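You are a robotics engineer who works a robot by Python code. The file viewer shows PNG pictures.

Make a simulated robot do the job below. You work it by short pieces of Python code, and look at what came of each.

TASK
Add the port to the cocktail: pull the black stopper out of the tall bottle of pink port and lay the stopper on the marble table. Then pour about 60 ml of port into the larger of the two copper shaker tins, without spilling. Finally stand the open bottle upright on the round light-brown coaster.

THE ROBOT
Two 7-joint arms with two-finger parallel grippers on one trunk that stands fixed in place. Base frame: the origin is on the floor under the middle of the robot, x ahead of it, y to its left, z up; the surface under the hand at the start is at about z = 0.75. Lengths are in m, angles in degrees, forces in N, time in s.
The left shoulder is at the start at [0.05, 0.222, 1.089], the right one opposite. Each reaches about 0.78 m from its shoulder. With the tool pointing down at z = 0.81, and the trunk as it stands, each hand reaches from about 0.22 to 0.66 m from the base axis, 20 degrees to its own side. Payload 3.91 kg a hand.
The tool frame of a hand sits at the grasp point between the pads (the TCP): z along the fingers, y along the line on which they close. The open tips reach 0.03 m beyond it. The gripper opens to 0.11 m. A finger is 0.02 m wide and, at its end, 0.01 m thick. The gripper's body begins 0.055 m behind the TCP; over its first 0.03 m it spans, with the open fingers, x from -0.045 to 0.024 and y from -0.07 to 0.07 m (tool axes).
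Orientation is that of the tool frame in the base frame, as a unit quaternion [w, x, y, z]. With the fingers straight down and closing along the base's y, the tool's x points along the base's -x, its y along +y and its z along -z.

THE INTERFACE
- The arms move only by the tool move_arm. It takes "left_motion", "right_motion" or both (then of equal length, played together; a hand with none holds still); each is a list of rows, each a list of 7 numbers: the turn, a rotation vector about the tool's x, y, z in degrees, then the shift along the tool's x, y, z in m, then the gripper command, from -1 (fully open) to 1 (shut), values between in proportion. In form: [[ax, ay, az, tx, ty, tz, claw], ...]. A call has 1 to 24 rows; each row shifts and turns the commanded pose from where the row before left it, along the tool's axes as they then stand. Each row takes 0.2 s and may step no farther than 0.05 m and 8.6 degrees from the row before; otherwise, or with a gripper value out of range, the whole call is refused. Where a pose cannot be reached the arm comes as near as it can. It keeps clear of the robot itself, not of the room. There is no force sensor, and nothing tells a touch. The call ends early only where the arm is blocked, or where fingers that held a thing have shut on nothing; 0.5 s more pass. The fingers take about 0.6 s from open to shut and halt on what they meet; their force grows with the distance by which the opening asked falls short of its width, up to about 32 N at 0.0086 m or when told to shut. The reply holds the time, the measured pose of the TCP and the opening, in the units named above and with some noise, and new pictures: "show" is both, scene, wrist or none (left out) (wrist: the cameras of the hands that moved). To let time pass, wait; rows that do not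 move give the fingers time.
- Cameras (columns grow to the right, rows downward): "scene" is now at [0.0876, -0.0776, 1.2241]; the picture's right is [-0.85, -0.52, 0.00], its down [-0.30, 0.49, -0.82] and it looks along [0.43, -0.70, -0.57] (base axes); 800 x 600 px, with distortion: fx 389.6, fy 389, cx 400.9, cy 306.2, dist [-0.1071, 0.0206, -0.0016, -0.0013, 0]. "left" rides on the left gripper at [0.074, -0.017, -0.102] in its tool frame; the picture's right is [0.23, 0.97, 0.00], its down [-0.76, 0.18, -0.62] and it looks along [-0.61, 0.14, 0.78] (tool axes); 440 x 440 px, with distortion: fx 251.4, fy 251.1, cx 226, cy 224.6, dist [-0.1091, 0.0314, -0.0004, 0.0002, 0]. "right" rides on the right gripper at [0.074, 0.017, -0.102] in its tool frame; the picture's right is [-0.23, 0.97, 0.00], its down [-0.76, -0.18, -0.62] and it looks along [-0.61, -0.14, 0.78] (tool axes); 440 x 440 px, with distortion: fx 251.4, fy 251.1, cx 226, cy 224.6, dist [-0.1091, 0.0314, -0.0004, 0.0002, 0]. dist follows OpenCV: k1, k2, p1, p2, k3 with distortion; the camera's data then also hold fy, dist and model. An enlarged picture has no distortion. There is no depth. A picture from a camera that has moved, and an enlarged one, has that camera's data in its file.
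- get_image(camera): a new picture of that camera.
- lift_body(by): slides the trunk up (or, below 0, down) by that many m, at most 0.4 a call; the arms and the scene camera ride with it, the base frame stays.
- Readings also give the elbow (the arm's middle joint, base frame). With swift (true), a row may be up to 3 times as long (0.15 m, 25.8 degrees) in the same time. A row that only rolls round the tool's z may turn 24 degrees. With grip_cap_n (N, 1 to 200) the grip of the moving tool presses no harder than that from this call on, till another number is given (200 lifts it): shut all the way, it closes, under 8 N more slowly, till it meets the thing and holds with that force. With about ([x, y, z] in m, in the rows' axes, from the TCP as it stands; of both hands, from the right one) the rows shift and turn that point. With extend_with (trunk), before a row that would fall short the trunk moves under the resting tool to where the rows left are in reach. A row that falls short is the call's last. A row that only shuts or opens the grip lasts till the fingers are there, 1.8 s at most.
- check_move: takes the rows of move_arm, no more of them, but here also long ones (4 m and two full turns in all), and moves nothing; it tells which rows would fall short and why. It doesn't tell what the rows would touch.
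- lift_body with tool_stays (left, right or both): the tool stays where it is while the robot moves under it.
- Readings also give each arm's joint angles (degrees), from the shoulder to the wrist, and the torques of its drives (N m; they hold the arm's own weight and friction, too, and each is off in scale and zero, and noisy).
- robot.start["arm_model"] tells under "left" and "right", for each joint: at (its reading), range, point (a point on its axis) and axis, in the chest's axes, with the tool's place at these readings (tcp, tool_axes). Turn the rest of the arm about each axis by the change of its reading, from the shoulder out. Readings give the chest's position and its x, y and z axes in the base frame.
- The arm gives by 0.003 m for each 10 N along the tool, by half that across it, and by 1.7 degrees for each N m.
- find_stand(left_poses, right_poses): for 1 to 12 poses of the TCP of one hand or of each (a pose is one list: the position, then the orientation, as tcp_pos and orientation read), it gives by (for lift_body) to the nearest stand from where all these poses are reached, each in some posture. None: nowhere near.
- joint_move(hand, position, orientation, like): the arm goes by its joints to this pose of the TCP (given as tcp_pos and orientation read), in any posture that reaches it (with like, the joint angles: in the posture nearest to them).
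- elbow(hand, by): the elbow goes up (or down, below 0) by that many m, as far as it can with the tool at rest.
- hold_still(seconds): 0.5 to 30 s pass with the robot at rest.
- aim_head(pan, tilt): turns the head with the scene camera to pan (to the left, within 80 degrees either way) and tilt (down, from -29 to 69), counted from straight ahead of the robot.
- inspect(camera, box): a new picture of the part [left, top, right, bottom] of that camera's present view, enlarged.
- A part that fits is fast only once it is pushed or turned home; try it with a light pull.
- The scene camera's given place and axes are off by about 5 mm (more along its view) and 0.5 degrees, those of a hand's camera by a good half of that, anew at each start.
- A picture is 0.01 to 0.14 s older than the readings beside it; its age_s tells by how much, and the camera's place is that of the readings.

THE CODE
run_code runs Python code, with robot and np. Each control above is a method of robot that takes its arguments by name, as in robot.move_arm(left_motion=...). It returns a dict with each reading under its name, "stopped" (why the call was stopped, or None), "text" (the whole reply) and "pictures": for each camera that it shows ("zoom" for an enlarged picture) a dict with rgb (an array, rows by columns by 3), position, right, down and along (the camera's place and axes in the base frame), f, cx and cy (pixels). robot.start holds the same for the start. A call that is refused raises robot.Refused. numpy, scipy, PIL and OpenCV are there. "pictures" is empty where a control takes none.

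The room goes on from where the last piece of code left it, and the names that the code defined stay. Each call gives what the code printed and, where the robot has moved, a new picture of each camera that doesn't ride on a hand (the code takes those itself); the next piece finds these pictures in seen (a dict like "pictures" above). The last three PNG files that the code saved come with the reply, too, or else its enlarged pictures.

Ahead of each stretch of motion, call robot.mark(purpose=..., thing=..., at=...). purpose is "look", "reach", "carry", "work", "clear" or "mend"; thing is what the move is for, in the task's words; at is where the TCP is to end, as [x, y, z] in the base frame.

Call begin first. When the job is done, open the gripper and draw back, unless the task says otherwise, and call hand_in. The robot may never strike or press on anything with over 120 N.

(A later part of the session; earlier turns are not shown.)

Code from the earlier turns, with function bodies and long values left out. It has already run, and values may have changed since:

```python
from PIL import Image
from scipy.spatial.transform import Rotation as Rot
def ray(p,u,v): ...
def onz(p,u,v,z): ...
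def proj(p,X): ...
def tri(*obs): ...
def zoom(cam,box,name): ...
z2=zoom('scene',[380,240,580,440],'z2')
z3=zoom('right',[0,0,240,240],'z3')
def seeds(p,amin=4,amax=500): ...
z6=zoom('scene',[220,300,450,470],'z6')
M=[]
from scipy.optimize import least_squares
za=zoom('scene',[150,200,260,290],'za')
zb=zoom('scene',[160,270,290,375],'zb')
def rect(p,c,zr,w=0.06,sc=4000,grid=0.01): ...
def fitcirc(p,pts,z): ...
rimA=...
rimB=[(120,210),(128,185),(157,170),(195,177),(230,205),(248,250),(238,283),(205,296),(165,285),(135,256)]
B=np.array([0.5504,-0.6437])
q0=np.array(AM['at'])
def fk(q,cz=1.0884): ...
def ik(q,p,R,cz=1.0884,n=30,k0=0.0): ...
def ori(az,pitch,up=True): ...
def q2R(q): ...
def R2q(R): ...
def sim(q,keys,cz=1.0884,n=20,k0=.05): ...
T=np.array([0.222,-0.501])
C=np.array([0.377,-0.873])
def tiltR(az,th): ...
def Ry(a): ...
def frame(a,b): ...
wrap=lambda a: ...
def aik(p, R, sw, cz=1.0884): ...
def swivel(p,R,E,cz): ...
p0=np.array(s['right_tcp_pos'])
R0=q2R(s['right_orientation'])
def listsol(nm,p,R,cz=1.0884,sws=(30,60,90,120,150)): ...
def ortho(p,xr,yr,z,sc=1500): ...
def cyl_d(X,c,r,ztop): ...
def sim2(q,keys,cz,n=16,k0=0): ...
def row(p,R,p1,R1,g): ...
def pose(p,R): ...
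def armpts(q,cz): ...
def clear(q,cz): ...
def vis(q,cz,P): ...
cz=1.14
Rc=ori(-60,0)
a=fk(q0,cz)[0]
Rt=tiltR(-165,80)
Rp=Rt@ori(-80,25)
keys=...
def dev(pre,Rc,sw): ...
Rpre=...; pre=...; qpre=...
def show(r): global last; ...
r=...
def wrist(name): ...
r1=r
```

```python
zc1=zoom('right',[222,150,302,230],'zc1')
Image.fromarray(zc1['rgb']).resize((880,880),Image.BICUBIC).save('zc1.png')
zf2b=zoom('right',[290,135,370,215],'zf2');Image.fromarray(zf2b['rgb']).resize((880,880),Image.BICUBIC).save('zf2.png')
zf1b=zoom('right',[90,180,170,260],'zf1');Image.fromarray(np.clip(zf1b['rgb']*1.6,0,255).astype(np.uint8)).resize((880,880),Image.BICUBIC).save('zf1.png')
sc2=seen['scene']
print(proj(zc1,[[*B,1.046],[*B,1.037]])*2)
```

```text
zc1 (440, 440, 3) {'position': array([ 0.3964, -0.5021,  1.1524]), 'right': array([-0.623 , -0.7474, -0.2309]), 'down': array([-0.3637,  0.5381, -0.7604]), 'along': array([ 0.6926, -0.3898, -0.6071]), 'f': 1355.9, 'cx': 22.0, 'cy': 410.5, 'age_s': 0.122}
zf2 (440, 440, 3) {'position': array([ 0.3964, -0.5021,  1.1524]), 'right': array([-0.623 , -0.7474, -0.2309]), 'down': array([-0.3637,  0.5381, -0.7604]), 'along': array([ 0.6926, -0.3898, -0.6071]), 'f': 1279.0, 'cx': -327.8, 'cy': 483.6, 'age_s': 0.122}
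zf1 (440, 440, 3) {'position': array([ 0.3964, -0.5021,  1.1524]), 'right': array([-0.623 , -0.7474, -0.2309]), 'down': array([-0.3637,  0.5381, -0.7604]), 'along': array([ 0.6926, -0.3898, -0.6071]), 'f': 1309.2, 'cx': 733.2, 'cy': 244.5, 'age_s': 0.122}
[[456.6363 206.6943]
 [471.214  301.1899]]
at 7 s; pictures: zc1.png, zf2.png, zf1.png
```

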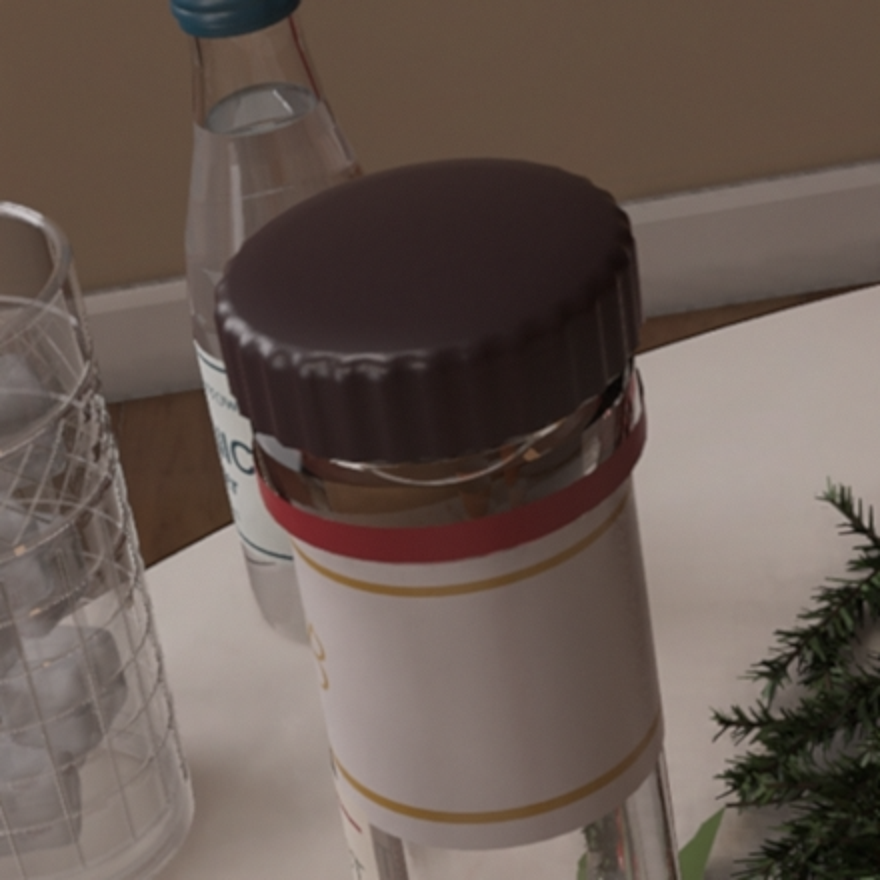

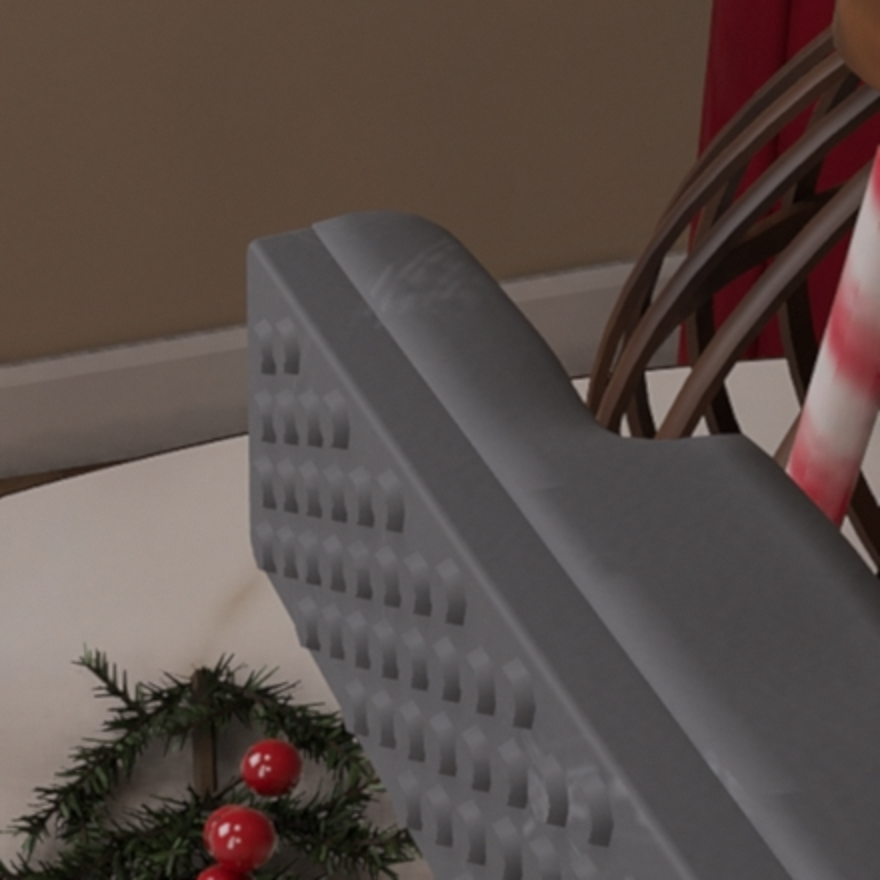

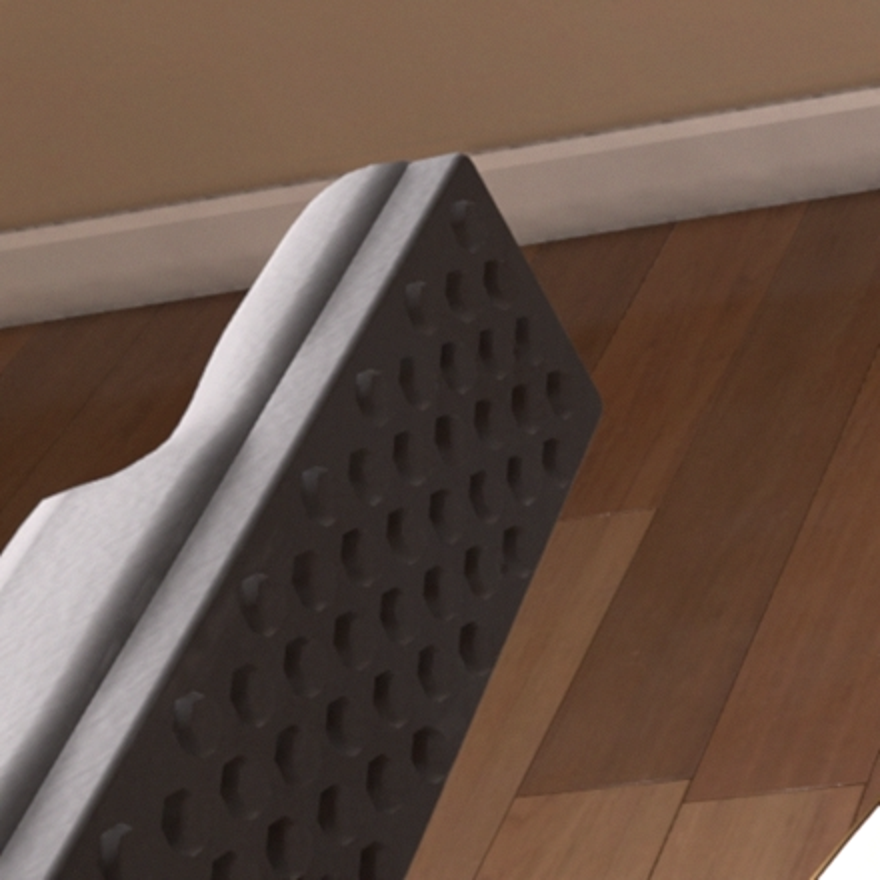

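```python
def hp(pts):return [(u/2-.25,v/2-.25) for u,v in pts]
p1=np.array(r1['right_tcp_pos']);R1=q2R(r1['right_orientation'])
print('cam in tool',R1.T@(zc1['position']-p1), R0.T@(right0['position']-p0))
FC=[(zf2b,(247,239),[.01,.055,.03]),(zf2b,(251,553),[-.01,.055,.03]),(zf1b,(466,150),[.01,-.055,.03]),(zf1b,(604,407),[-.01,-.055,.03])]
for p,uv,X in FC:
    o,d=ray(p,*hp([uv])[0]);o=R1.T@(o-p1);d=R1.T@d
    print(X,o+d*(.03-o[2])/d[2],proj(p,p1+R1@X)*2)
redlo1=hp([(262,505),(290,535),(340,555),(410,563),(480,555),(550,533),(610,495),(645,450)])
redlo0=[(254,169),(270,178),(300,182),(330,180),(360,173),(385,162),(394,152)]
capbot1=hp([(240,418),(280,443),(330,458),(400,463),(470,454),(540,430),(595,398),(632,358)])
for z in (1.02,1.024,1.028):print(z,fitcirc(zc1,redlo1,z),fitcirc(za,redlo0,z))
for z in (1.03,1.034,1.038):print(z,fitcirc(zc1,capbot1,z))
```

```text
cam in tool [ 0.0732  0.0172 -0.1018] [ 0.0733  0.0177 -0.1035]
[0.01, 0.055, 0.03] [0.0087 0.052  0.03  ] [[303.7193 204.0654]]
[-0.01, 0.055, 0.03] [-0.0109  0.052   0.03  ] [[303.5637 529.3174]]
[0.01, -0.055, 0.03] [ 0.009  -0.0576  0.03  ] [[498.8524 125.5538]]
[-0.01, -0.055, 0.03] [-0.0102 -0.0577  0.03  ] [[643.061  396.0436]]
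1.02 (array([ 0.5565, -0.6439,  0.0178]), np.float64(9.875716327727505e-05)) (array([ 0.5672, -0.663 ,  0.0172]), np.float64(0.0009864368368554845))
1.024 (array([ 0.5516, -0.6396,  0.0172]), np.float64(9.577356327219316e-05)) (array([ 0.5577, -0.6522,  0.0169]), np.float64(0.0009678248211784715))
1.028 (array([ 0.5468, -0.6354,  0.0167]), np.float64(9.27899632601134e-05)) (array([ 0.5481, -0.6414,  0.0166]), np.float64(0.0009492128054947174))
1.03 (array([ 0.5571, -0.6446,  0.0183]), np.float64(0.0002418341362962692))
1.034 (array([ 0.5519, -0.6399,  0.0177]), np.float64(0.00023393105923451285))
1.038 (array([ 0.5466, -0.6353,  0.0171]), np.float64(0.00022602798223295834))
at 7 s; pictures: none, as the robot has not moved
```

```python
from scipy.interpolate import CubicSpline,PchipInterpolator
cmd=dict(p=pre.copy(),R=Rpre.copy(),g=-1.0)
G=lambda w:float(np.clip(1-2*w/.11,-1,1))
def ease(t):return .5-.5*np.cos(np.pi*t)
def mkrows(path):
    p,R=cmd['p'],cmd['R'];rows=[]
    for p1,R1,g in path:
        rows.append([float(x) for x in row(p,R,p1,R1,g)]);p,R=np.array(p1),R1
    return rows
def play(path,**kw):
    rows=mkrows(path)
    r=robot.move_arm(right_motion=rows,**kw)
    cmd.update(p=np.array(path[-1][0]),R=path[-1][1],g=path[-1][2]);show(r)
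    print(' err',np.array(r['right_tcp_pos'])-cmd['p'],np.degrees(Rot.from_matrix(q2R(r['right_orientation'])@cmd['R'].T).as_rotvec()).round(2))
    return r
def line(p1,R1,g1,n):
    p,R,g=cmd['p'],cmd['R'],cmd['g'];rv=Rot.from_matrix(R.T@R1).as_rotvec()
    return [(p+(np.array(p1)-p)*e,R@Rot.from_rotvec(rv*e).as_matrix(),g+(g1-g)*e) for e in ease(np.arange(1,n+1)/n)]
CAMR=np.stack([R0.T@right0[k] for k in('right','down','along')],1)
def fixw(p):
    Rc_=np.stack([p[k] for k in('right','down','along')],1)@CAMR.T
    q=dict(p);q['position']=p['position']+Rc_@[.0008,.0028,0];q['R']=Rc_;q['tcp']=p['position']-Rc_@[.0732,.0172,-.1018];return q
def zw(box,name,gain=1):
    p=robot.inspect(camera='right',box=[int(b) for b in box])['pictures']['zoom']
    Image.fromarray(np.clip(p['rgb']*float(gain),0,255).astype(np.uint8)).resize((880,880),Image.BICUBIC).save(name+'.png');return fixw(p)
B=np.array([.545,-.6375]);Rc=ori(-55,0)
pg=np.r_[B,1.050]-.017*Rc[:,2]
robot.mark(purpose='reach',thing='black stopper',at=[float(x) for x in pg])
r2=play(line(pg,Rc,G(.056),8))
w2=wrist('w2');u=proj(fixw(w2),[[*B,1.044]])[0]
zc2=zw([u[0]-70,u[1]-70,u[0]+70,u[1]+70],'zc2',1.3);print(zc2['tcp'])
```

```text
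t 9.1 stop None p [0.5353, -0.6241, 1.0502] q [0.326, 0.628, -0.325, 0.628] open 0.0549 
 j [28.4, 59.8, -19.2, 85.0, -22.5, -60.5, -100.6] tq [6.86, 11.4, 6.73, 4.0, -0.6, 0.28, -0.08] elb [0.141, -0.4758, 1.0136] cz 1.1417 sw 63 clr 0.048
 err [ 0.0001 -0.0005  0.0002] [-0.07  0.04  0.2 ]
[ 0.5339 -0.6238  1.0498]
at 9 s; pictures: scene, w2.png, zc2.png
```

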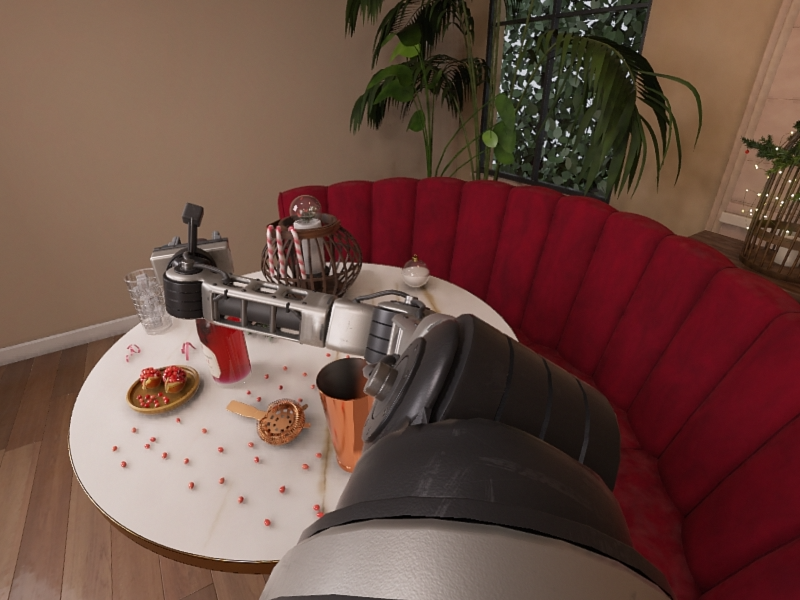

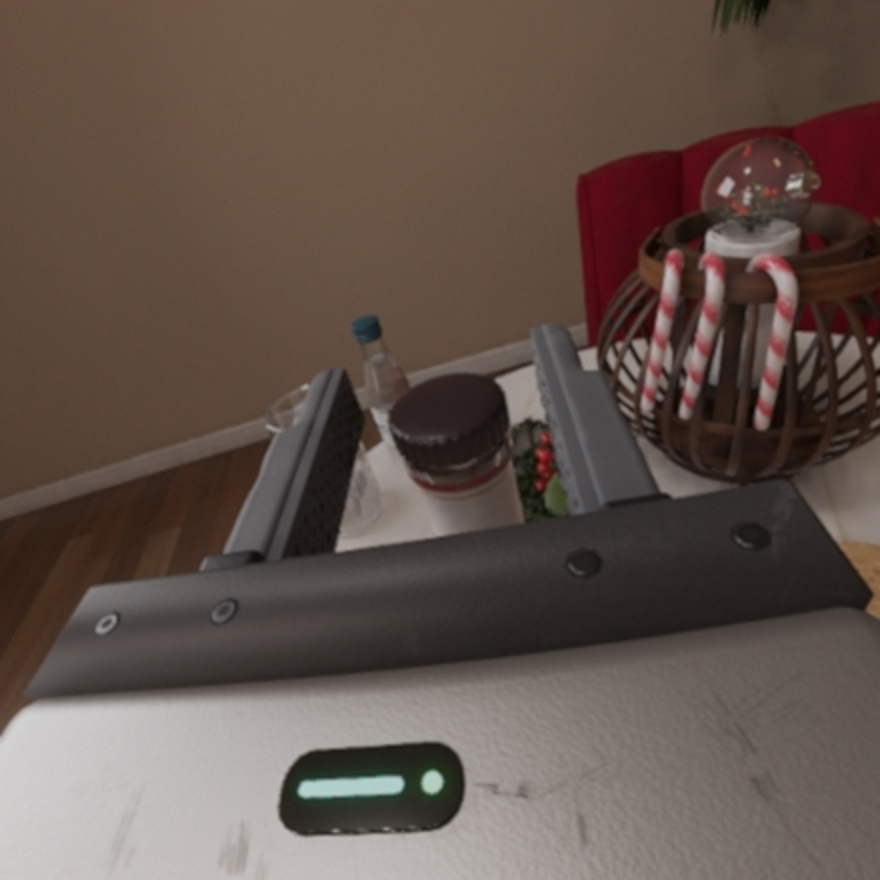

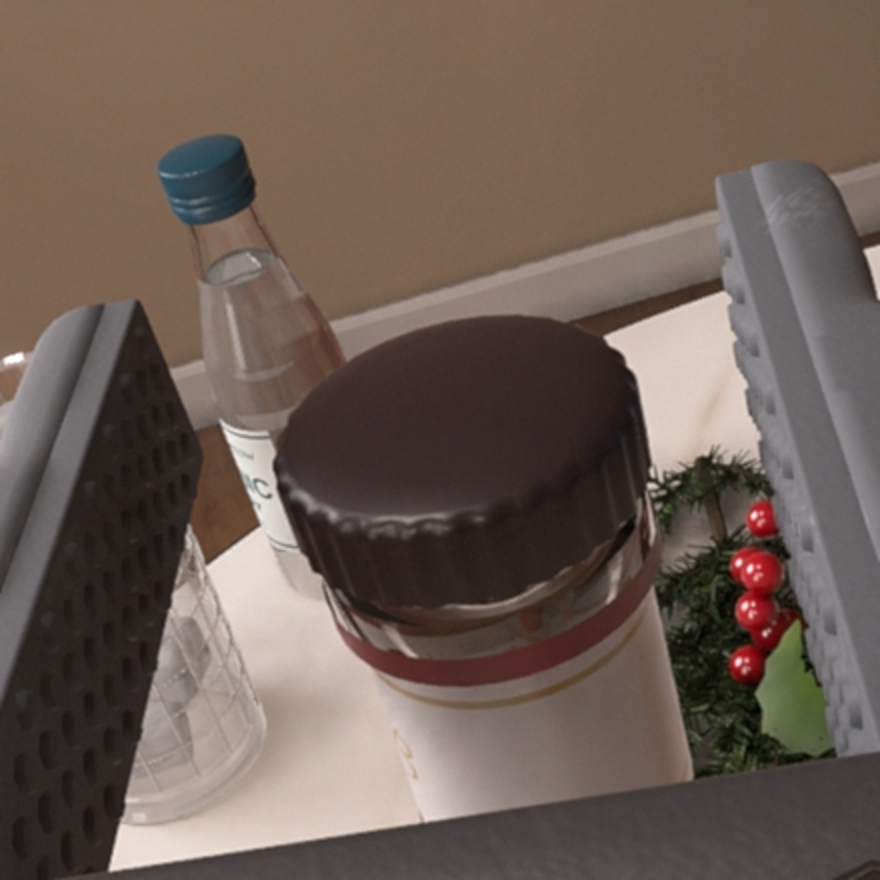

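```python
redlo2=hp([(338,632),(365,660),(410,680),(460,686),(520,678),(580,651),(630,612),(660,565)])
capbot2=hp([(315,568),(345,594),(390,606),(440,607),(500,599),(555,574),(605,540),(640,505)])
zc1f=fixw(zc1)
for z in (1.026,1.029,1.032):print(z,fitcirc(zc2,redlo2,z),fitcirc(zc1f,redlo1,z))
for z in (1.036,1.039,1.042):
    c=fitcirc(zc2,capbot2,z);print(z,c,fitcirc(zc1f,capbot1,z),zc2['R'].T@(np.r_[c[0][:2],z]-zc2['tcp']))
for uv in hp([(138,297),(204,452),(714,176)]):
    o,d=ray(zc2,*uv);o=zc2['R'].T@(o-zc2['tcp']);d=zc2['R'].T@d;print(o+d*(.03-o[2])/d[2])
sim2(np.array(r1['right_joint angles']),[('cap',pg,Rc)],1.1417)
sim2(np.array(r1['right_joint angles']),[('cap',pg,Rc)],1.1417,k0=.05)
```

```text
1.026 (array([ 0.5468, -0.6413,  0.0172]), np.float64(0.00021870403999407415)) (array([ 0.5484, -0.6405,  0.0171]), np.float64(9.487098605521702e-05))
1.029 (array([ 0.5442, -0.6385,  0.0167]), np.float64(0.000212002505370755)) (array([ 0.5447, -0.6373,  0.0167]), np.float64(9.26332860494497e-05))
1.032 (array([ 0.5415, -0.6358,  0.0162]), np.float64(0.00020530097072842673)) (array([ 0.5411, -0.6341,  0.0163]), np.float64(9.039558605557912e-05))
1.036 (array([ 0.5471, -0.6415,  0.0177]), np.float64(0.0002775891113499067)) (array([ 0.5485, -0.6407,  0.0175]), np.float64(0.00023154027721719941)) [-0.0137 -0.0007  0.022 ]
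1.039 (array([ 0.5441, -0.6384,  0.0171]), np.float64(0.0002681155934202428)) (array([ 0.5445, -0.6372,  0.0171]), np.float64(0.00022561296946596587)) [-0.0107  0.      0.0178]
1.042 (array([ 0.5411, -0.6354,  0.0165]), np.float64(0.0002586420755345889)) (array([ 0.5406, -0.6337,  0.0166]), np.float64(0.00021968566171621726)) [-0.0077  0.0007  0.0136]
[ 0.0099 -0.0281  0.03  ]
[-0.0087 -0.0279  0.03  ]
[0.0098 0.0275 0.03  ]
   cap [  28.   60.  -19.   85.  -22.  -61. -100.] err 0.0000 elb [ 0.14 -0.48  1.01] sw 63 clr 0.049
   cap [ 29.  61. -21.  85. -22. -61. -99.] err 0.0000 elb [ 0.14 -0.48  1.02] sw 65 clr 0.052
at 9 s; pictures: none, as the robot has not moved
```

```python
box=[195,335,275,395]
ref=robot.inspect(camera='scene',box=box)['pictures']['zoom']
r=play([(cmd['p'],cmd['R'],1.0)])
robot.mark(purpose='work',thing='black stopper',at=[float(x) for x in pg+[0,0,.04]])
r=play(line(pg+[0,0,.008],Rc,1.0,5))
a=robot.inspect(camera='scene',box=box)['pictures']['zoom']
Image.fromarray(np.hstack([ref['rgb'],a['rgb']])).save('cmp.png')
zc3=zw([u[0]-70,u[1]-70,u[0]+70,u[1]+70],'zc3',1.3)
```

```text
t 10.0 stop None p [0.5343, -0.6244, 1.0505] q [0.328, 0.626, -0.326, 0.628] open 0.0315 
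 j [28.2, 59.9, -19.1, 85.1, -22.5, -60.6, -100.5] tq [6.82, 11.51, 6.37, 4.79, -0.56, 0.56, -0.07] elb [0.141, -0.4758, 1.0136] cz 1.1417 sw 63 clr 0.049
 err [-0.0009 -0.0008  0.0005] [-0.22 -0.07 -0.09]
t 11.4 stop None p [0.5356, -0.6243, 1.059] q [0.328, 0.626, -0.325, 0.628] open 0.0315 
 j [29.1, 60.2, -19.0, 85.5, -21.6, -60.9, -101.8] tq [6.91, 12.14, 6.6, 4.27, -0.56, 0.27, -0.06] elb [0.1422, -0.4762, 1.0165] cz 1.1417 sw 63 clr 0.052
 err [ 0.0004 -0.0007  0.001 ] [-0.29 -0.03 -0.02]
at 11 s; pictures: scene, cmp.png, zc3.png
```

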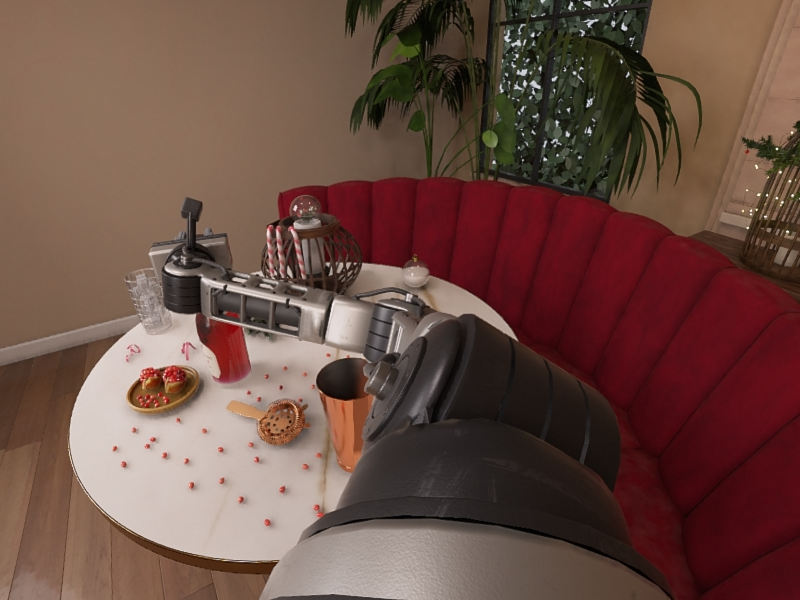

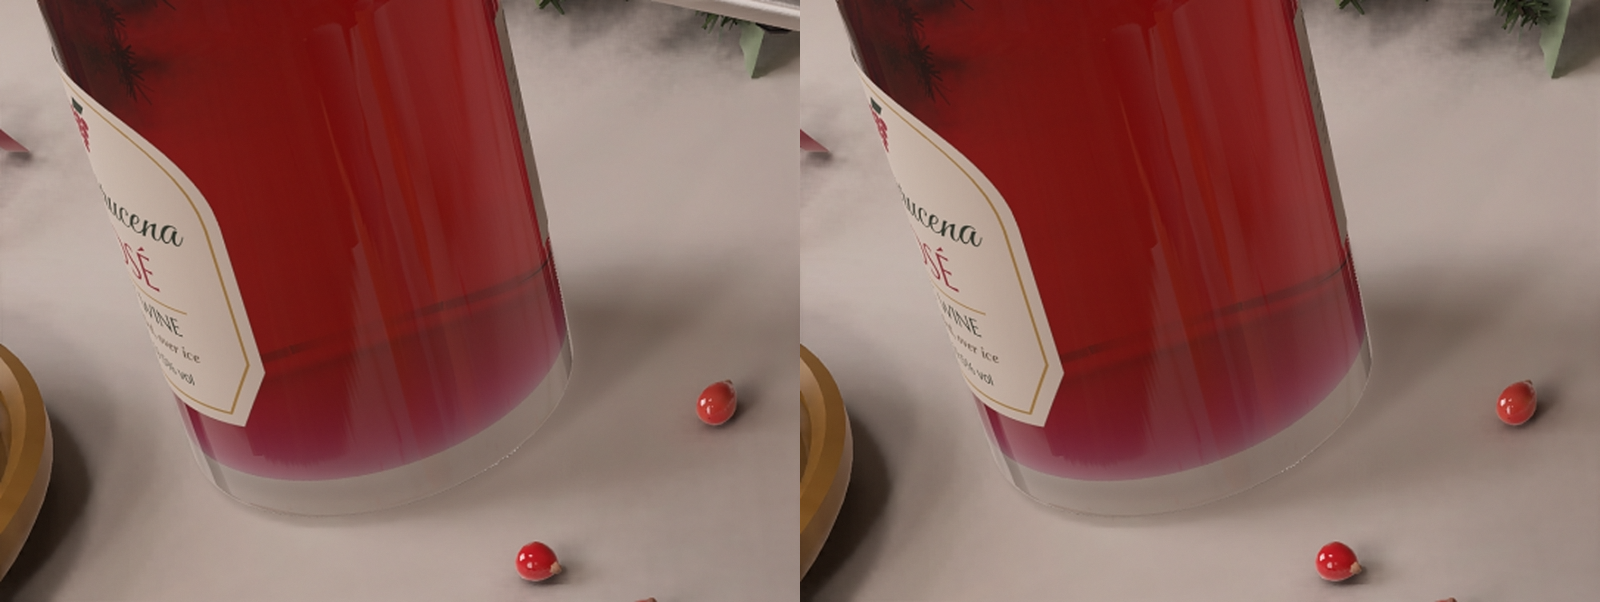

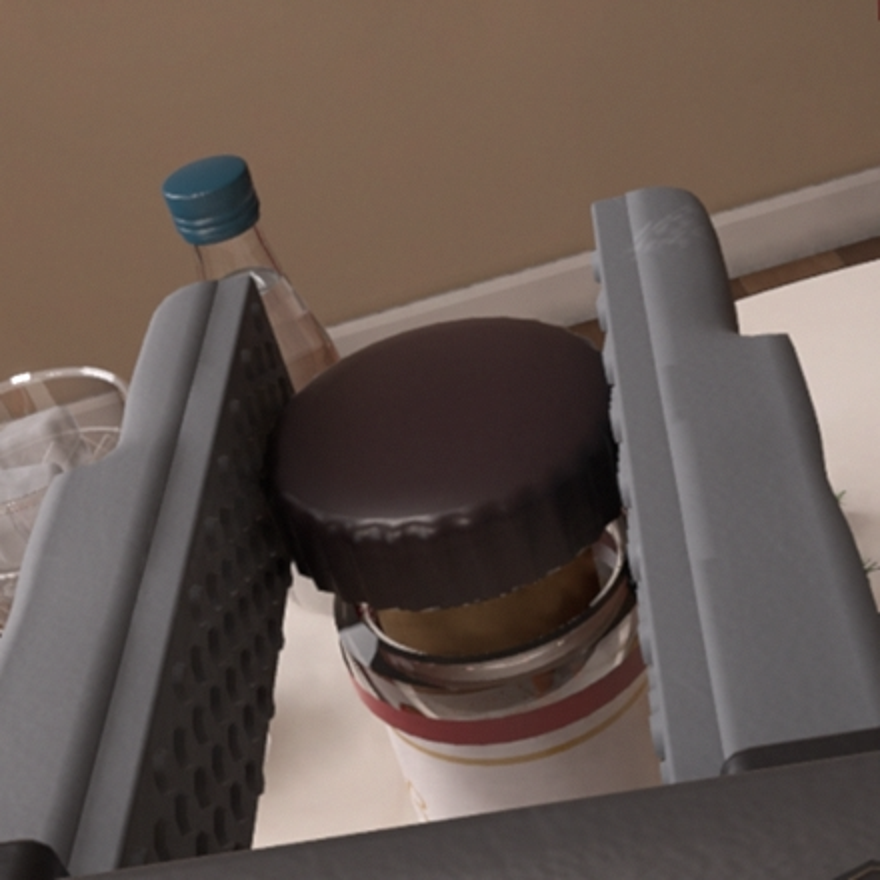

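```python
r3=play(line(pg+[0,0,.042],Rc,1.0,6))
zc4=zw([u[0]-70,u[1]-60,u[0]+70,u[1]+80],'zc4',1.3)
zs=zoom('scene',[130,220,330,400],'zs')
```

```text
t 12.9 stop None p [0.5344, -0.6236, 1.0933] q [0.327, 0.627, -0.325, 0.628] open 0.0315 
 j [32.7, 61.6, -18.6, 87.2, -17.5, -62.4, -106.8] tq [6.9, 11.74, 6.98, 4.46, -0.56, 0.37, -0.09] elb [0.1425, -0.4798, 1.0263] cz 1.1417 sw 61 clr 0.061
 err [-0.0008 -0.      0.0013] [-0.18  0.    0.09]
zs (602, 800, 3) {'position': array([ 0.0596, -0.0915,  1.2837]), 'right': array([-0.9777, -0.2098,  0.    ]), 'down': array([-0.1052,  0.4904, -0.8651]), 'along': array([ 0.1815, -0.8459, -0.5015]), 'f': 1228.9, 'cx': 964.2, 'cy': 286.3, 'age_s': 0.13}
at 13 s; pictures: scene, zc4.png, zs.png
```

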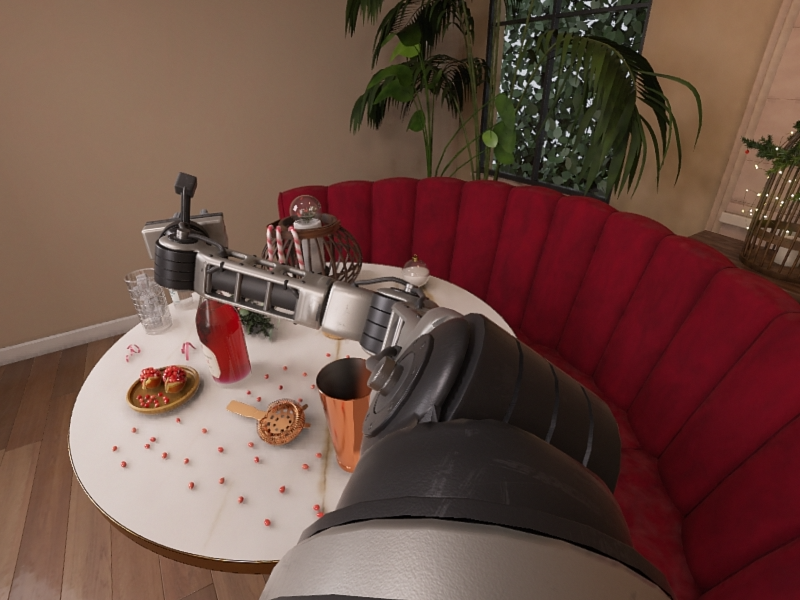

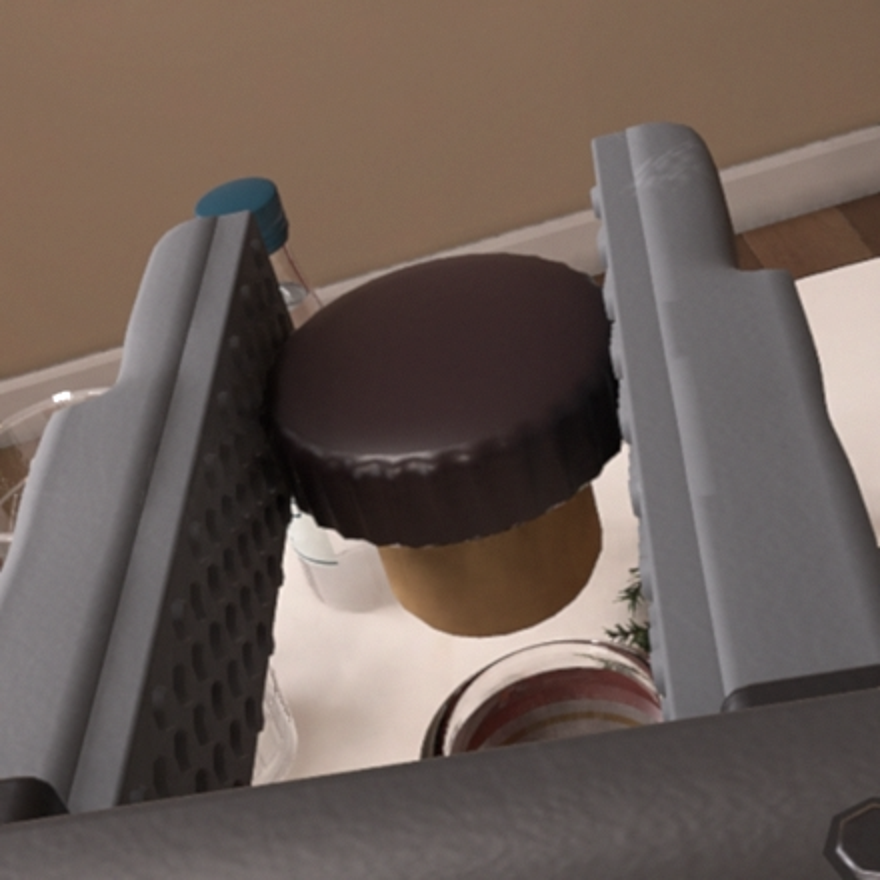

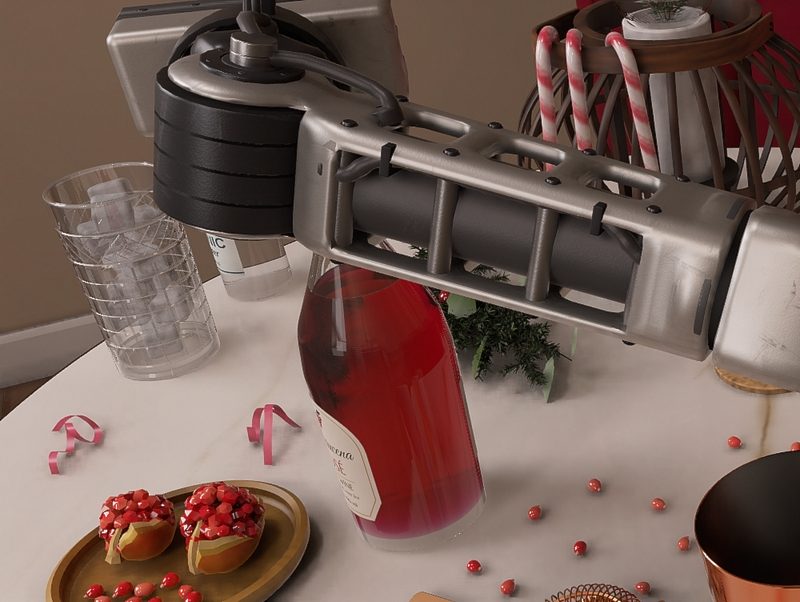

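```python
B=np.array([.5445,-.6382])
cork=hp([(392,590),(415,617),(450,633),(490,637),(535,626),(575,598),(598,565)])
for z in (1.056,1.060,1.064):print(z,fitcirc(zc4,cork,z))
print('mouth',fitcirc(zc4,hp([(440,750),(452,712),(480,675),(525,648),(575,639),(620,646),(650,662)]),1.039),fitcirc(zc3,hp([(360,610),(385,640),(440,660),(510,655),(570,628),(612,585),(625,545)]),1.039))
def curve(wps,n,g1=None,ts=None,ez=ease):
    # smooth path through way points (p,R); rotation vectors relative to the present pose
    P=np.array([cmd['p']]+[w[0] for w in wps]);R=cmd['R']
    V=np.array([np.zeros(3)]+[Rot.from_matrix(R.T@w[1]).as_rotvec() for w in wps])
    if ts is None:
        d=np.hypot(np.linalg.norm(np.diff(P,axis=0),axis=1),.15*np.linalg.norm(np.diff(V,axis=0),axis=1));ts=np.r_[0,np.cumsum(d)]/d.sum()
    fp=PchipInterpolator(ts,P);fv=PchipInterpolator(ts,V);g=cmd['g'];g1=g if g1 is None else g1
    return [(fp(e),R@Rot.from_rotvec(fv(e)).as_matrix(),g+(g1-g)*e) for e in ez(np.arange(1,n+1)/n)]
HP=np.array([[x,y,z] for x in(-.045,.024) for y in(-.07,-.035,0,.035,.07) for z in(-.055,-.085)]+[[x,y,z] for x in(.06,.095) for y in(0,.035) for z in(-.09,-.13)]+[[x,y,-.12] for x in(-.045,.035) for y in(-.07,0,.07)])
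def bottle_d(X,c,z0=.742):
    h=X[:,2]-z0;r=np.interp(h,[0,.125,.18,.22,.3],[.043,.043,.03,.017,.017]);dr=np.linalg.norm(X[:,:2]-c,axis=1)-r;dz=h-.297
    return np.where((dr<0)&(dz<0),np.maximum(dr,dz),np.hypot(np.maximum(dr,0),np.maximum(dz,0)))
def simpath(path,q=None,cz=None,every=2,extra=None):
    q=np.array(last['right_joint angles']) if q is None else q;cz=last['chest position'][2] if cz is None else cz
    p,R=fk(q,cz)[:2]
    for i,(p1,R1,g) in enumerate(path):
        rv=Rot.from_matrix(R.T@R1).as_rotvec()
        for t in (.34,.67,1):q,e=ik(q,p+(p1-p)*t,R@Rot.from_rotvec(rv*t).as_matrix(),cz)
        if every and (i%every==every-1 or i==len(path)-1):
            f=fk(q,cz);print(i,p1.round(3),'d %.3f %.1f'%(np.linalg.norm(p1-p),np.degrees(np.linalg.norm(rv))),q.round().astype(int),'e %.4f'%e,'elb',f[2][3].round(2),'clr %.3f'%clear(q,cz),extra(p1,R1) if extra else '')
        p,R=p1,R1
    return q
Rl=ori(-78,76);LAY=np.array([.536,-.462])
path=curve([([.531,-.545,1.075],ori(-62,12)),([.533,-.475,.96],ori(-73,50)),([*LAY,.825],Rl)],16)
stp=np.array([[-.033,0,.03],[-.033,0,.006],[-.01,0,.035]])
q=simpath(path,extra=lambda p,R:'bot %.3f'%bottle_d(p+np.vstack([HP,stp])@R.T,B).min())
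```

```text
1.056 (array([ 0.5523, -0.6447,  0.0118]), np.float64(0.00033188680606201226))
1.06 (array([ 0.5489, -0.6413,  0.0114]), np.float64(0.00031987317008429217))
1.064 (array([ 0.5456, -0.638 ,  0.0109]), np.float64(0.00030785953408682225))
mouth (array([ 0.544 , -0.6384,  0.0134]), np.float64(0.0002837545435474525)) (array([ 0.5443, -0.639 ,  0.0135]), np.float64(0.00015411595304970493))
1 [ 0.534 -0.607  1.091] d 0.012 1.7 [  33   60  -19   90  -17  -67 -109] e 0.0000 elb [ 0.15 -0.48  1.02] clr 0.056 bot 0.018
3 [ 0.532 -0.565  1.083] d 0.024 4.1 [  37   55  -21   94  -15  -80 -113] e 0.0000 elb [ 0.17 -0.46  1.01] clr 0.042 bot 0.035
5 [ 0.531 -0.523  1.059] d 0.025 7.4 [  42   47  -22   94  -12  -94 -117] e 0.0000 elb [ 0.2  -0.44  1.  ] clr 0.032 bot 0.071
7 [ 0.532 -0.488  1.003] d 0.035 10.2 [  45   39  -19   88   -6 -105 -116] e 0.0000 elb [ 0.23 -0.4   0.99] clr 0.032 bot 0.113
9 [ 0.533 -0.472  0.94 ] d 0.031 7.6 [  44   33  -14   79    2 -107 -114] e 0.0000 elb [ 0.24 -0.38  0.98] clr 0.039 bot 0.121
11 [ 0.535 -0.464  0.882] d 0.028 5.4 [  44   30   -9   70    7 -104 -113] e 0.0000 elb [ 0.24 -0.37  0.97] clr 0.045 bot 0.103
13 [ 0.536 -0.462  0.84 ] d 0.018 3.0 [  43   28   -7   62   10  -99 -114] e 0.0000 elb [ 0.25 -0.36  0.96] clr 0.050 bot 0.088
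15 [ 0.536 -0.462  0.825] d 0.004 0.6 [  44   28   -6   58   12  -97 -114] e 0.0000 elb [ 0.25 -0.36  0.96] clr 0.051 bot 0.078
at 13 s; pictures: none, as the robot has not moved
```

```python
Rl=ori(-78,72)
path=curve([([.531,-.545,1.075],ori(-61,14)),([.533,-.475,.96],ori(-71,48)),([*LAY,.815],Rl)],19)
print(max(np.linalg.norm(r_[:3]) for r_ in mkrows(path)))
ck=robot.check_move(right_motion=mkrows(path))['text'];print(ck)
assert 'every row' in ck
robot.mark(purpose='carry',thing='black stopper',at=[.536,-.462,.779])
r4=play(path)
w4=fixw(wrist('w4'))
zs=zoom('scene',[90,380,250,500],'zs')
```

```text
7.840198813779974
every row is in reach
t 17.0 stop None p [0.535, -0.4616, 0.8144] q [0.101, 0.768, -0.621, 0.122] open 0.0315 
 j [41.8, 28.4, -9.3, 59.9, 10.4, -94.8, -111.2] tq [8.79, 5.51, 1.9, 6.45, -0.25, 0.19, -0.05] elb [0.2417, -0.3599, 0.959] cz 1.1421 sw 28 clr 0.047
 err [-0.001   0.0004 -0.0006] [-0.26  0.16  0.05]
zs (602, 800, 3) {'position': array([ 0.0596, -0.0915,  1.2841]), 'right': array([-0.9777, -0.2098,  0.    ]), 'down': array([-0.1052,  0.4904, -0.8651]), 'along': array([ 0.1815, -0.8459, -0.5015]), 'f': 1663.0, 'cx': 1456.5, 'cy': -317.6, 'age_s': 0.11}
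at 17 s; pictures: scene, w4.png, zs.png
```

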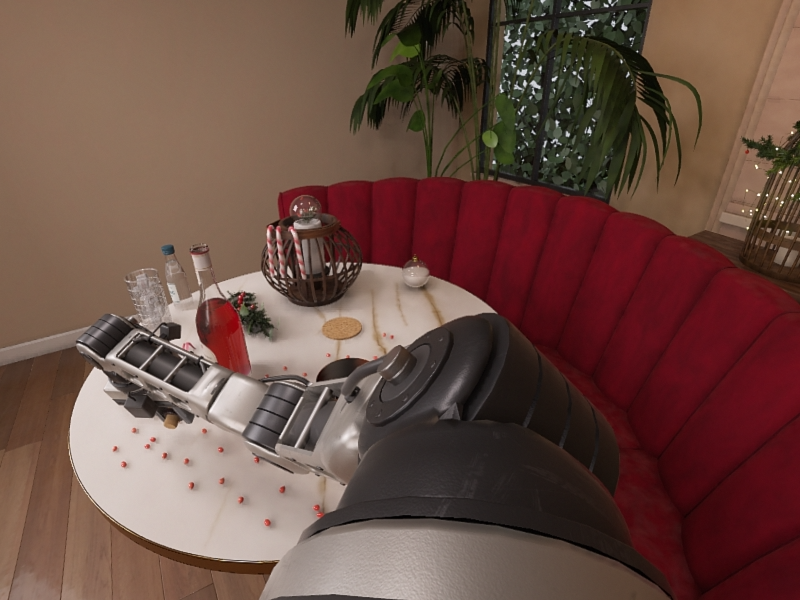

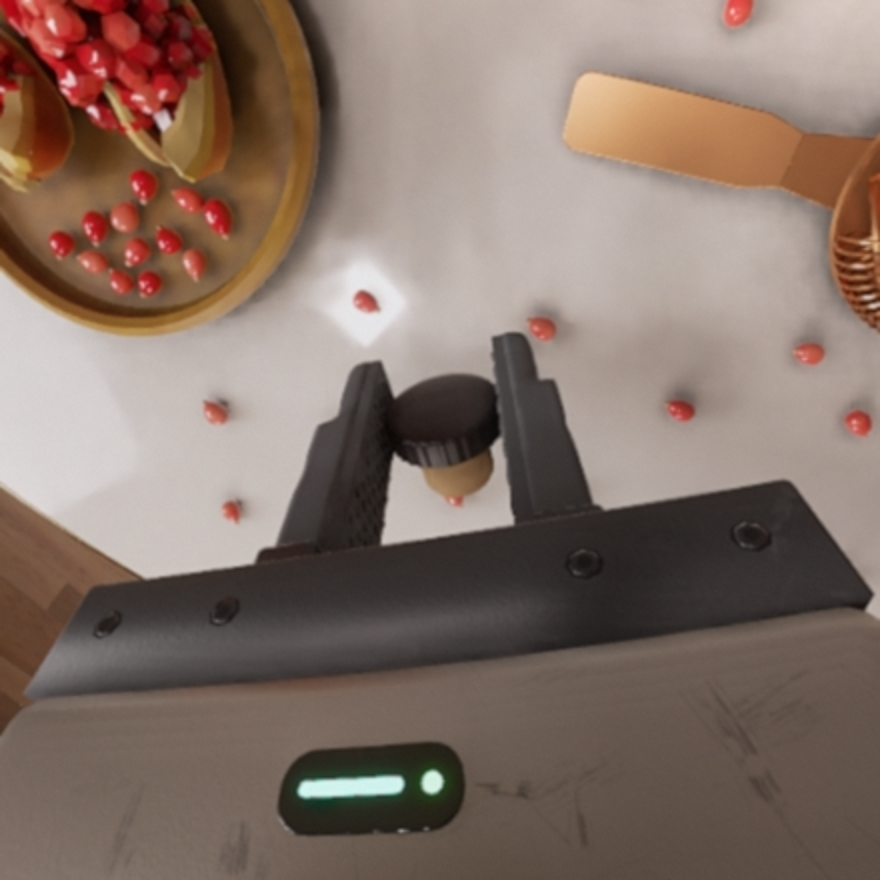

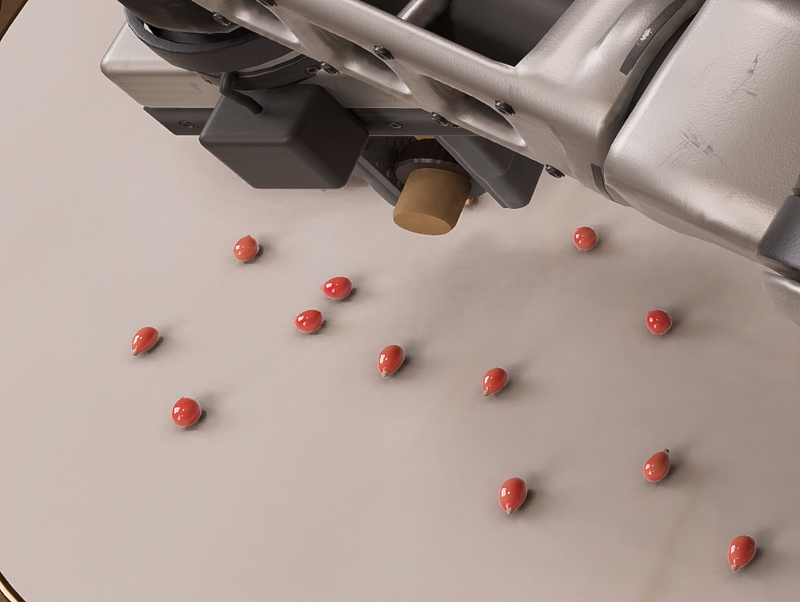

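```python
def raw(p):
    if 'R' not in p:return p
    q=dict(p);q['position']=p['position']-p['R']@[.0008,.0028,0];return q
def corr(p,e):
    A=np.stack([p[k] for k in('right','down','along')],1);q=dict(p)
    q['position']=p['position']+A@e[:3];A=A@Rot.from_rotvec(e[3:]).as_matrix();q['right'],q['down'],q['along']=A.T;return q
w4s={0:(366,301),4:(542,328),8:(681,410),9:(810,353),11:(859,422),1:(215,412),3:(232,511)}
w4r=raw(w4);zc2r=raw(zc2)
def circres(p,pts,c,z,r):return np.array([np.linalg.norm(onz(p,u,v,z)[:2]-c)-r for u,v in pts])
def res(x):
    es,er,el=x[:6],x[6:12],x[12:18];z=x[18];cb=x[19:23];P=x[23:].reshape(-1,2);out=[]
    X=np.c_[P,np.full(len(P),z)]
    for j,e in enumerate((es,er,el)):
        uv=np.array([m[j][1:] for m in M]);out.append(((proj(corr(M[0][j][0],e),X)-uv)/M[0][j][0]['f']/.003).ravel())
    k=list(w4s);out.append(((proj(corr(w4r,er),X[k])-hp([w4s[i] for i in k]))/251/.005).ravel())
    tc=fixw(zf2b)
    for p,uv,Xt in FC:out.append((proj(corr(p,er),tc['tcp']+tc['R']@(np.array(Xt)*[.97,1,1]))[0]-hp([uv])[0])/p['f']/.005)
    out+= [circres(corr(za,es),redlo0,cb[:2],cb[2],cb[3])/.002,circres(corr(zc1,er),redlo1,cb[:2],cb[2],cb[3])/.001,circres(corr(zc2r,er),redlo2,cb[:2],cb[2],cb[3])/.001]
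    out+=[es/[.004,.004,.007,.008,.008,.008],er/[.003,.003,.004,.005,.005,.005],el/[.003,.003,.004,.005,.005,.005]]
    return np.concatenate(out)
x0=np.r_[np.zeros(18),.742,.5445,-.638,1.029,.0167,np.array([tri(*m)[0][:2] for m in M]).ravel()]
f=least_squares(res,x0,x_scale=.01);x=f.x;sd=np.sqrt(np.diag(np.linalg.inv(f.jac.T@f.jac)))
ES,ER=x[:6],x[6:12];print(f.cost,ES,ER,x[12:18],x[18:23],sd[18:23],sep='\n')
print(x[23:].reshape(-1,2))
for k in w4s:print(tri((corr(w4r,ER),*hp([w4s[k]])[0]),(corr(z6,ES),*M[k][0][1:]))[0])
print('bottle base',[fitcirc(corr(ref,ES),[(215,480),(250,503),(320,515),(400,503),(480,474),(540,425),(572,360)],z) for z in (.737,.741,.745)])
for z in (.915,.92,.925): print(z,fitcirc(corr(z2,ES),rimA,z),fitcirc(corr(z3,ER),rimB,z))
```

```text
4.836461956525143
[-0.0007 -0.0002  0.0056  0.0028 -0.0009 -0.0026]
[ 0.0024 -0.0011 -0.0014 -0.0012  0.0036 -0.0017]
[ 0.0006 -0.0018  0.0008  0.003   0.0018  0.0027]
[ 0.7516  0.5431 -0.6372  1.0296  0.0165]
[0.0012 0.0018 0.0017 0.0016 0.0006]
[[ 0.5675 -0.4911]
 [ 0.6327 -0.4483]
 [ 0.581  -0.439 ]
 [ 0.6332 -0.403 ]
 [ 0.5035 -0.4816]
 [ 0.5796 -0.4236]
 [ 0.5911 -0.3803]
 [ 0.5356 -0.4152]
 [ 0.4492 -0.4518]
 [ 0.4041 -0.4748]
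 [ 0.4914 -0.4155]
 [ 0.3781 -0.4485]
 [ 0.4532 -0.3773]
 [ 0.4117 -0.3973]
 [ 0.3646 -0.3756]
 [ 0.3117 -0.4077]
 [ 0.3083 -0.3525]]
[ 0.5677 -0.491   0.7511]
[ 0.5035 -0.4816  0.7508]
[ 0.4491 -0.4518  0.7513]
[ 0.4039 -0.4747  0.7515]
[ 0.3781 -0.4486  0.7519]
[ 0.6332 -0.4482  0.7503]
[ 0.6334 -0.403   0.7512]
bottle base [(array([ 0.5517, -0.646 ,  0.0395]), np.float64(0.0005488843033684548)), (array([ 0.5481, -0.642 ,  0.0392]), np.float64(0.000544848809192422)), (array([ 0.5445, -0.6379,  0.0389]), np.float64(0.0005408133151527661))]
0.915 (array([ 0.2239, -0.5025,  0.0475]), np.float64(0.0014093318613042569)) (array([ 0.2235, -0.4984,  0.0474]), np.float64(0.0006228699868665172))
0.92 (array([ 0.2217, -0.4957,  0.0467]), np.float64(0.0013863068509697637)) (array([ 0.2227, -0.4955,  0.0467]), np.float64(0.00061371483671388))
0.925 (array([ 0.2195, -0.4888,  0.0459]), np.float64(0.0013632818404949038)) (array([ 0.2219, -0.4926,  0.046 ]), np.float64(0.0006045596865659822))
at 17 s; pictures: none, as the robot has not moved
```

```python
zt=.747;B=np.array([.5440,-.6378]);T=np.array([.2222,-.4955]);ZR=.920
pl=np.array([.533,-.455,.7835])
robot.mark(purpose='carry',thing='black stopper',at=[float(v) for v in pl])
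path=line(pl,Rl,1.0,6)
r=play(path+[(pl,Rl,1.0),(pl,Rl,G(.030)),(pl,Rl,G(.038)),(pl,Rl,G(.048))])
w5=wrist('w5')
zs=zoom('scene',[120,390,240,480],'zs')
```

```text
t 19.5 stop None p [0.533, -0.4545, 0.7835] q [0.098, 0.769, -0.621, 0.12] open 0.0482 
 j [40.0, 27.1, -9.8, 57.3, 10.2, -90.8, -110.1] tq [9.02, 5.75, 1.87, 6.3, -0.25, 0.17, -0.05] elb [0.2351, -0.3575, 0.9491] cz 1.1421 sw 30 clr 0.044
 err [0.     0.0005 0.    ] [0.16 0.13 0.14]
zs (602, 800, 3) {'position': array([ 0.0596, -0.0914,  1.2841]), 'right': array([-0.9777, -0.2098,  0.    ]), 'down': array([-0.1052,  0.4903, -0.8652]), 'along': array([ 0.1815, -0.8459, -0.5015]), 'f': 2246.6, 'cx': 1748.7, 'cy': -491.6, 'age_s': 0.118}
at 20 s; pictures: scene, w5.png, zs.png
```

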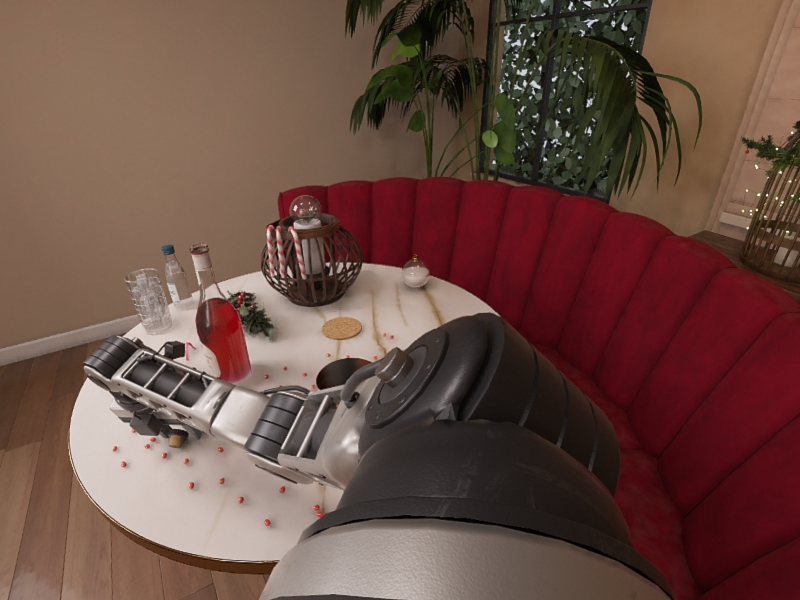

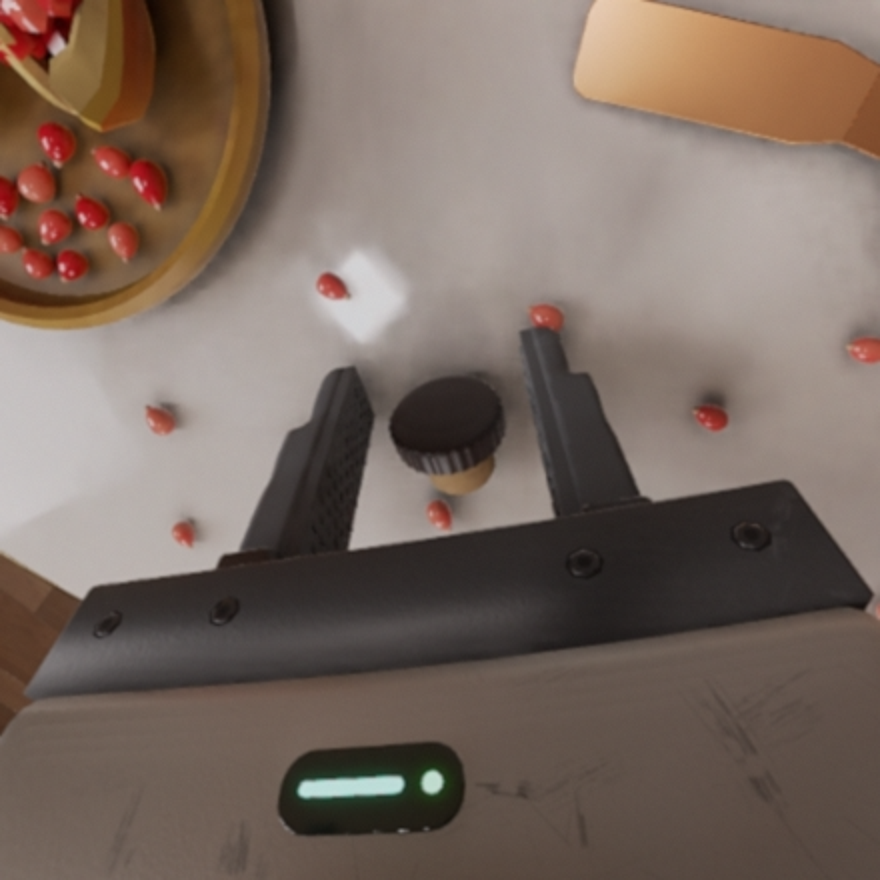

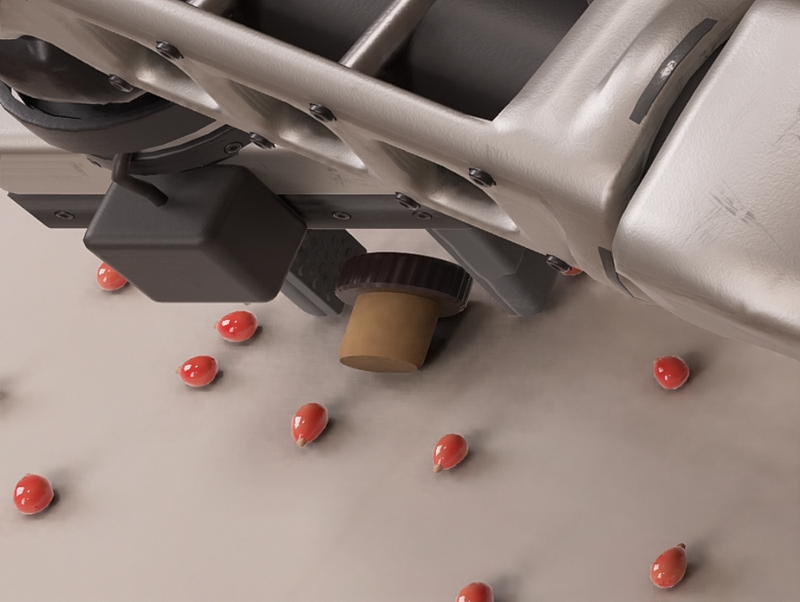

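```python
n1=zoom('scene',[160,238,260,313],'n1');n2=zoom('scene',[165,285,265,360],'n2')
i1=rect(corr(n1,ES),B,(0.92,1.06),w=.04,sc=7000);i2=rect(corr(zb,ES),B,(0.80,.94),w=.05,sc=7000)
h=min(len(i1),len(i2));Image.fromarray(np.hstack([i1[:h],i2[:h]])).save('rect.png')
```

```text
n1 (602, 800, 3) {'position': array([ 0.0596, -0.0914,  1.2841]), 'right': array([-0.9777, -0.2098,  0.    ]), 'down': array([-0.1052,  0.4903, -0.8652]), 'along': array([ 0.1815, -0.8459, -0.5015]), 'f': 2873.6, 'cx': 1852.5, 'cy': 535.2, 'age_s': 0.118}
n2 (602, 800, 3) {'position': array([ 0.0596, -0.0914,  1.2841]), 'right': array([-0.9777, -0.2098,  0.    ]), 'down': array([-0.1052,  0.4903, -0.8652]), 'along': array([ 0.1815, -0.8459, -0.5015]), 'f': 2886.2, 'cx': 1818.5, 'cy': 172.8, 'age_s': 0.118}
at 20 s; pictures: n1.png, n2.png, rect.png
```

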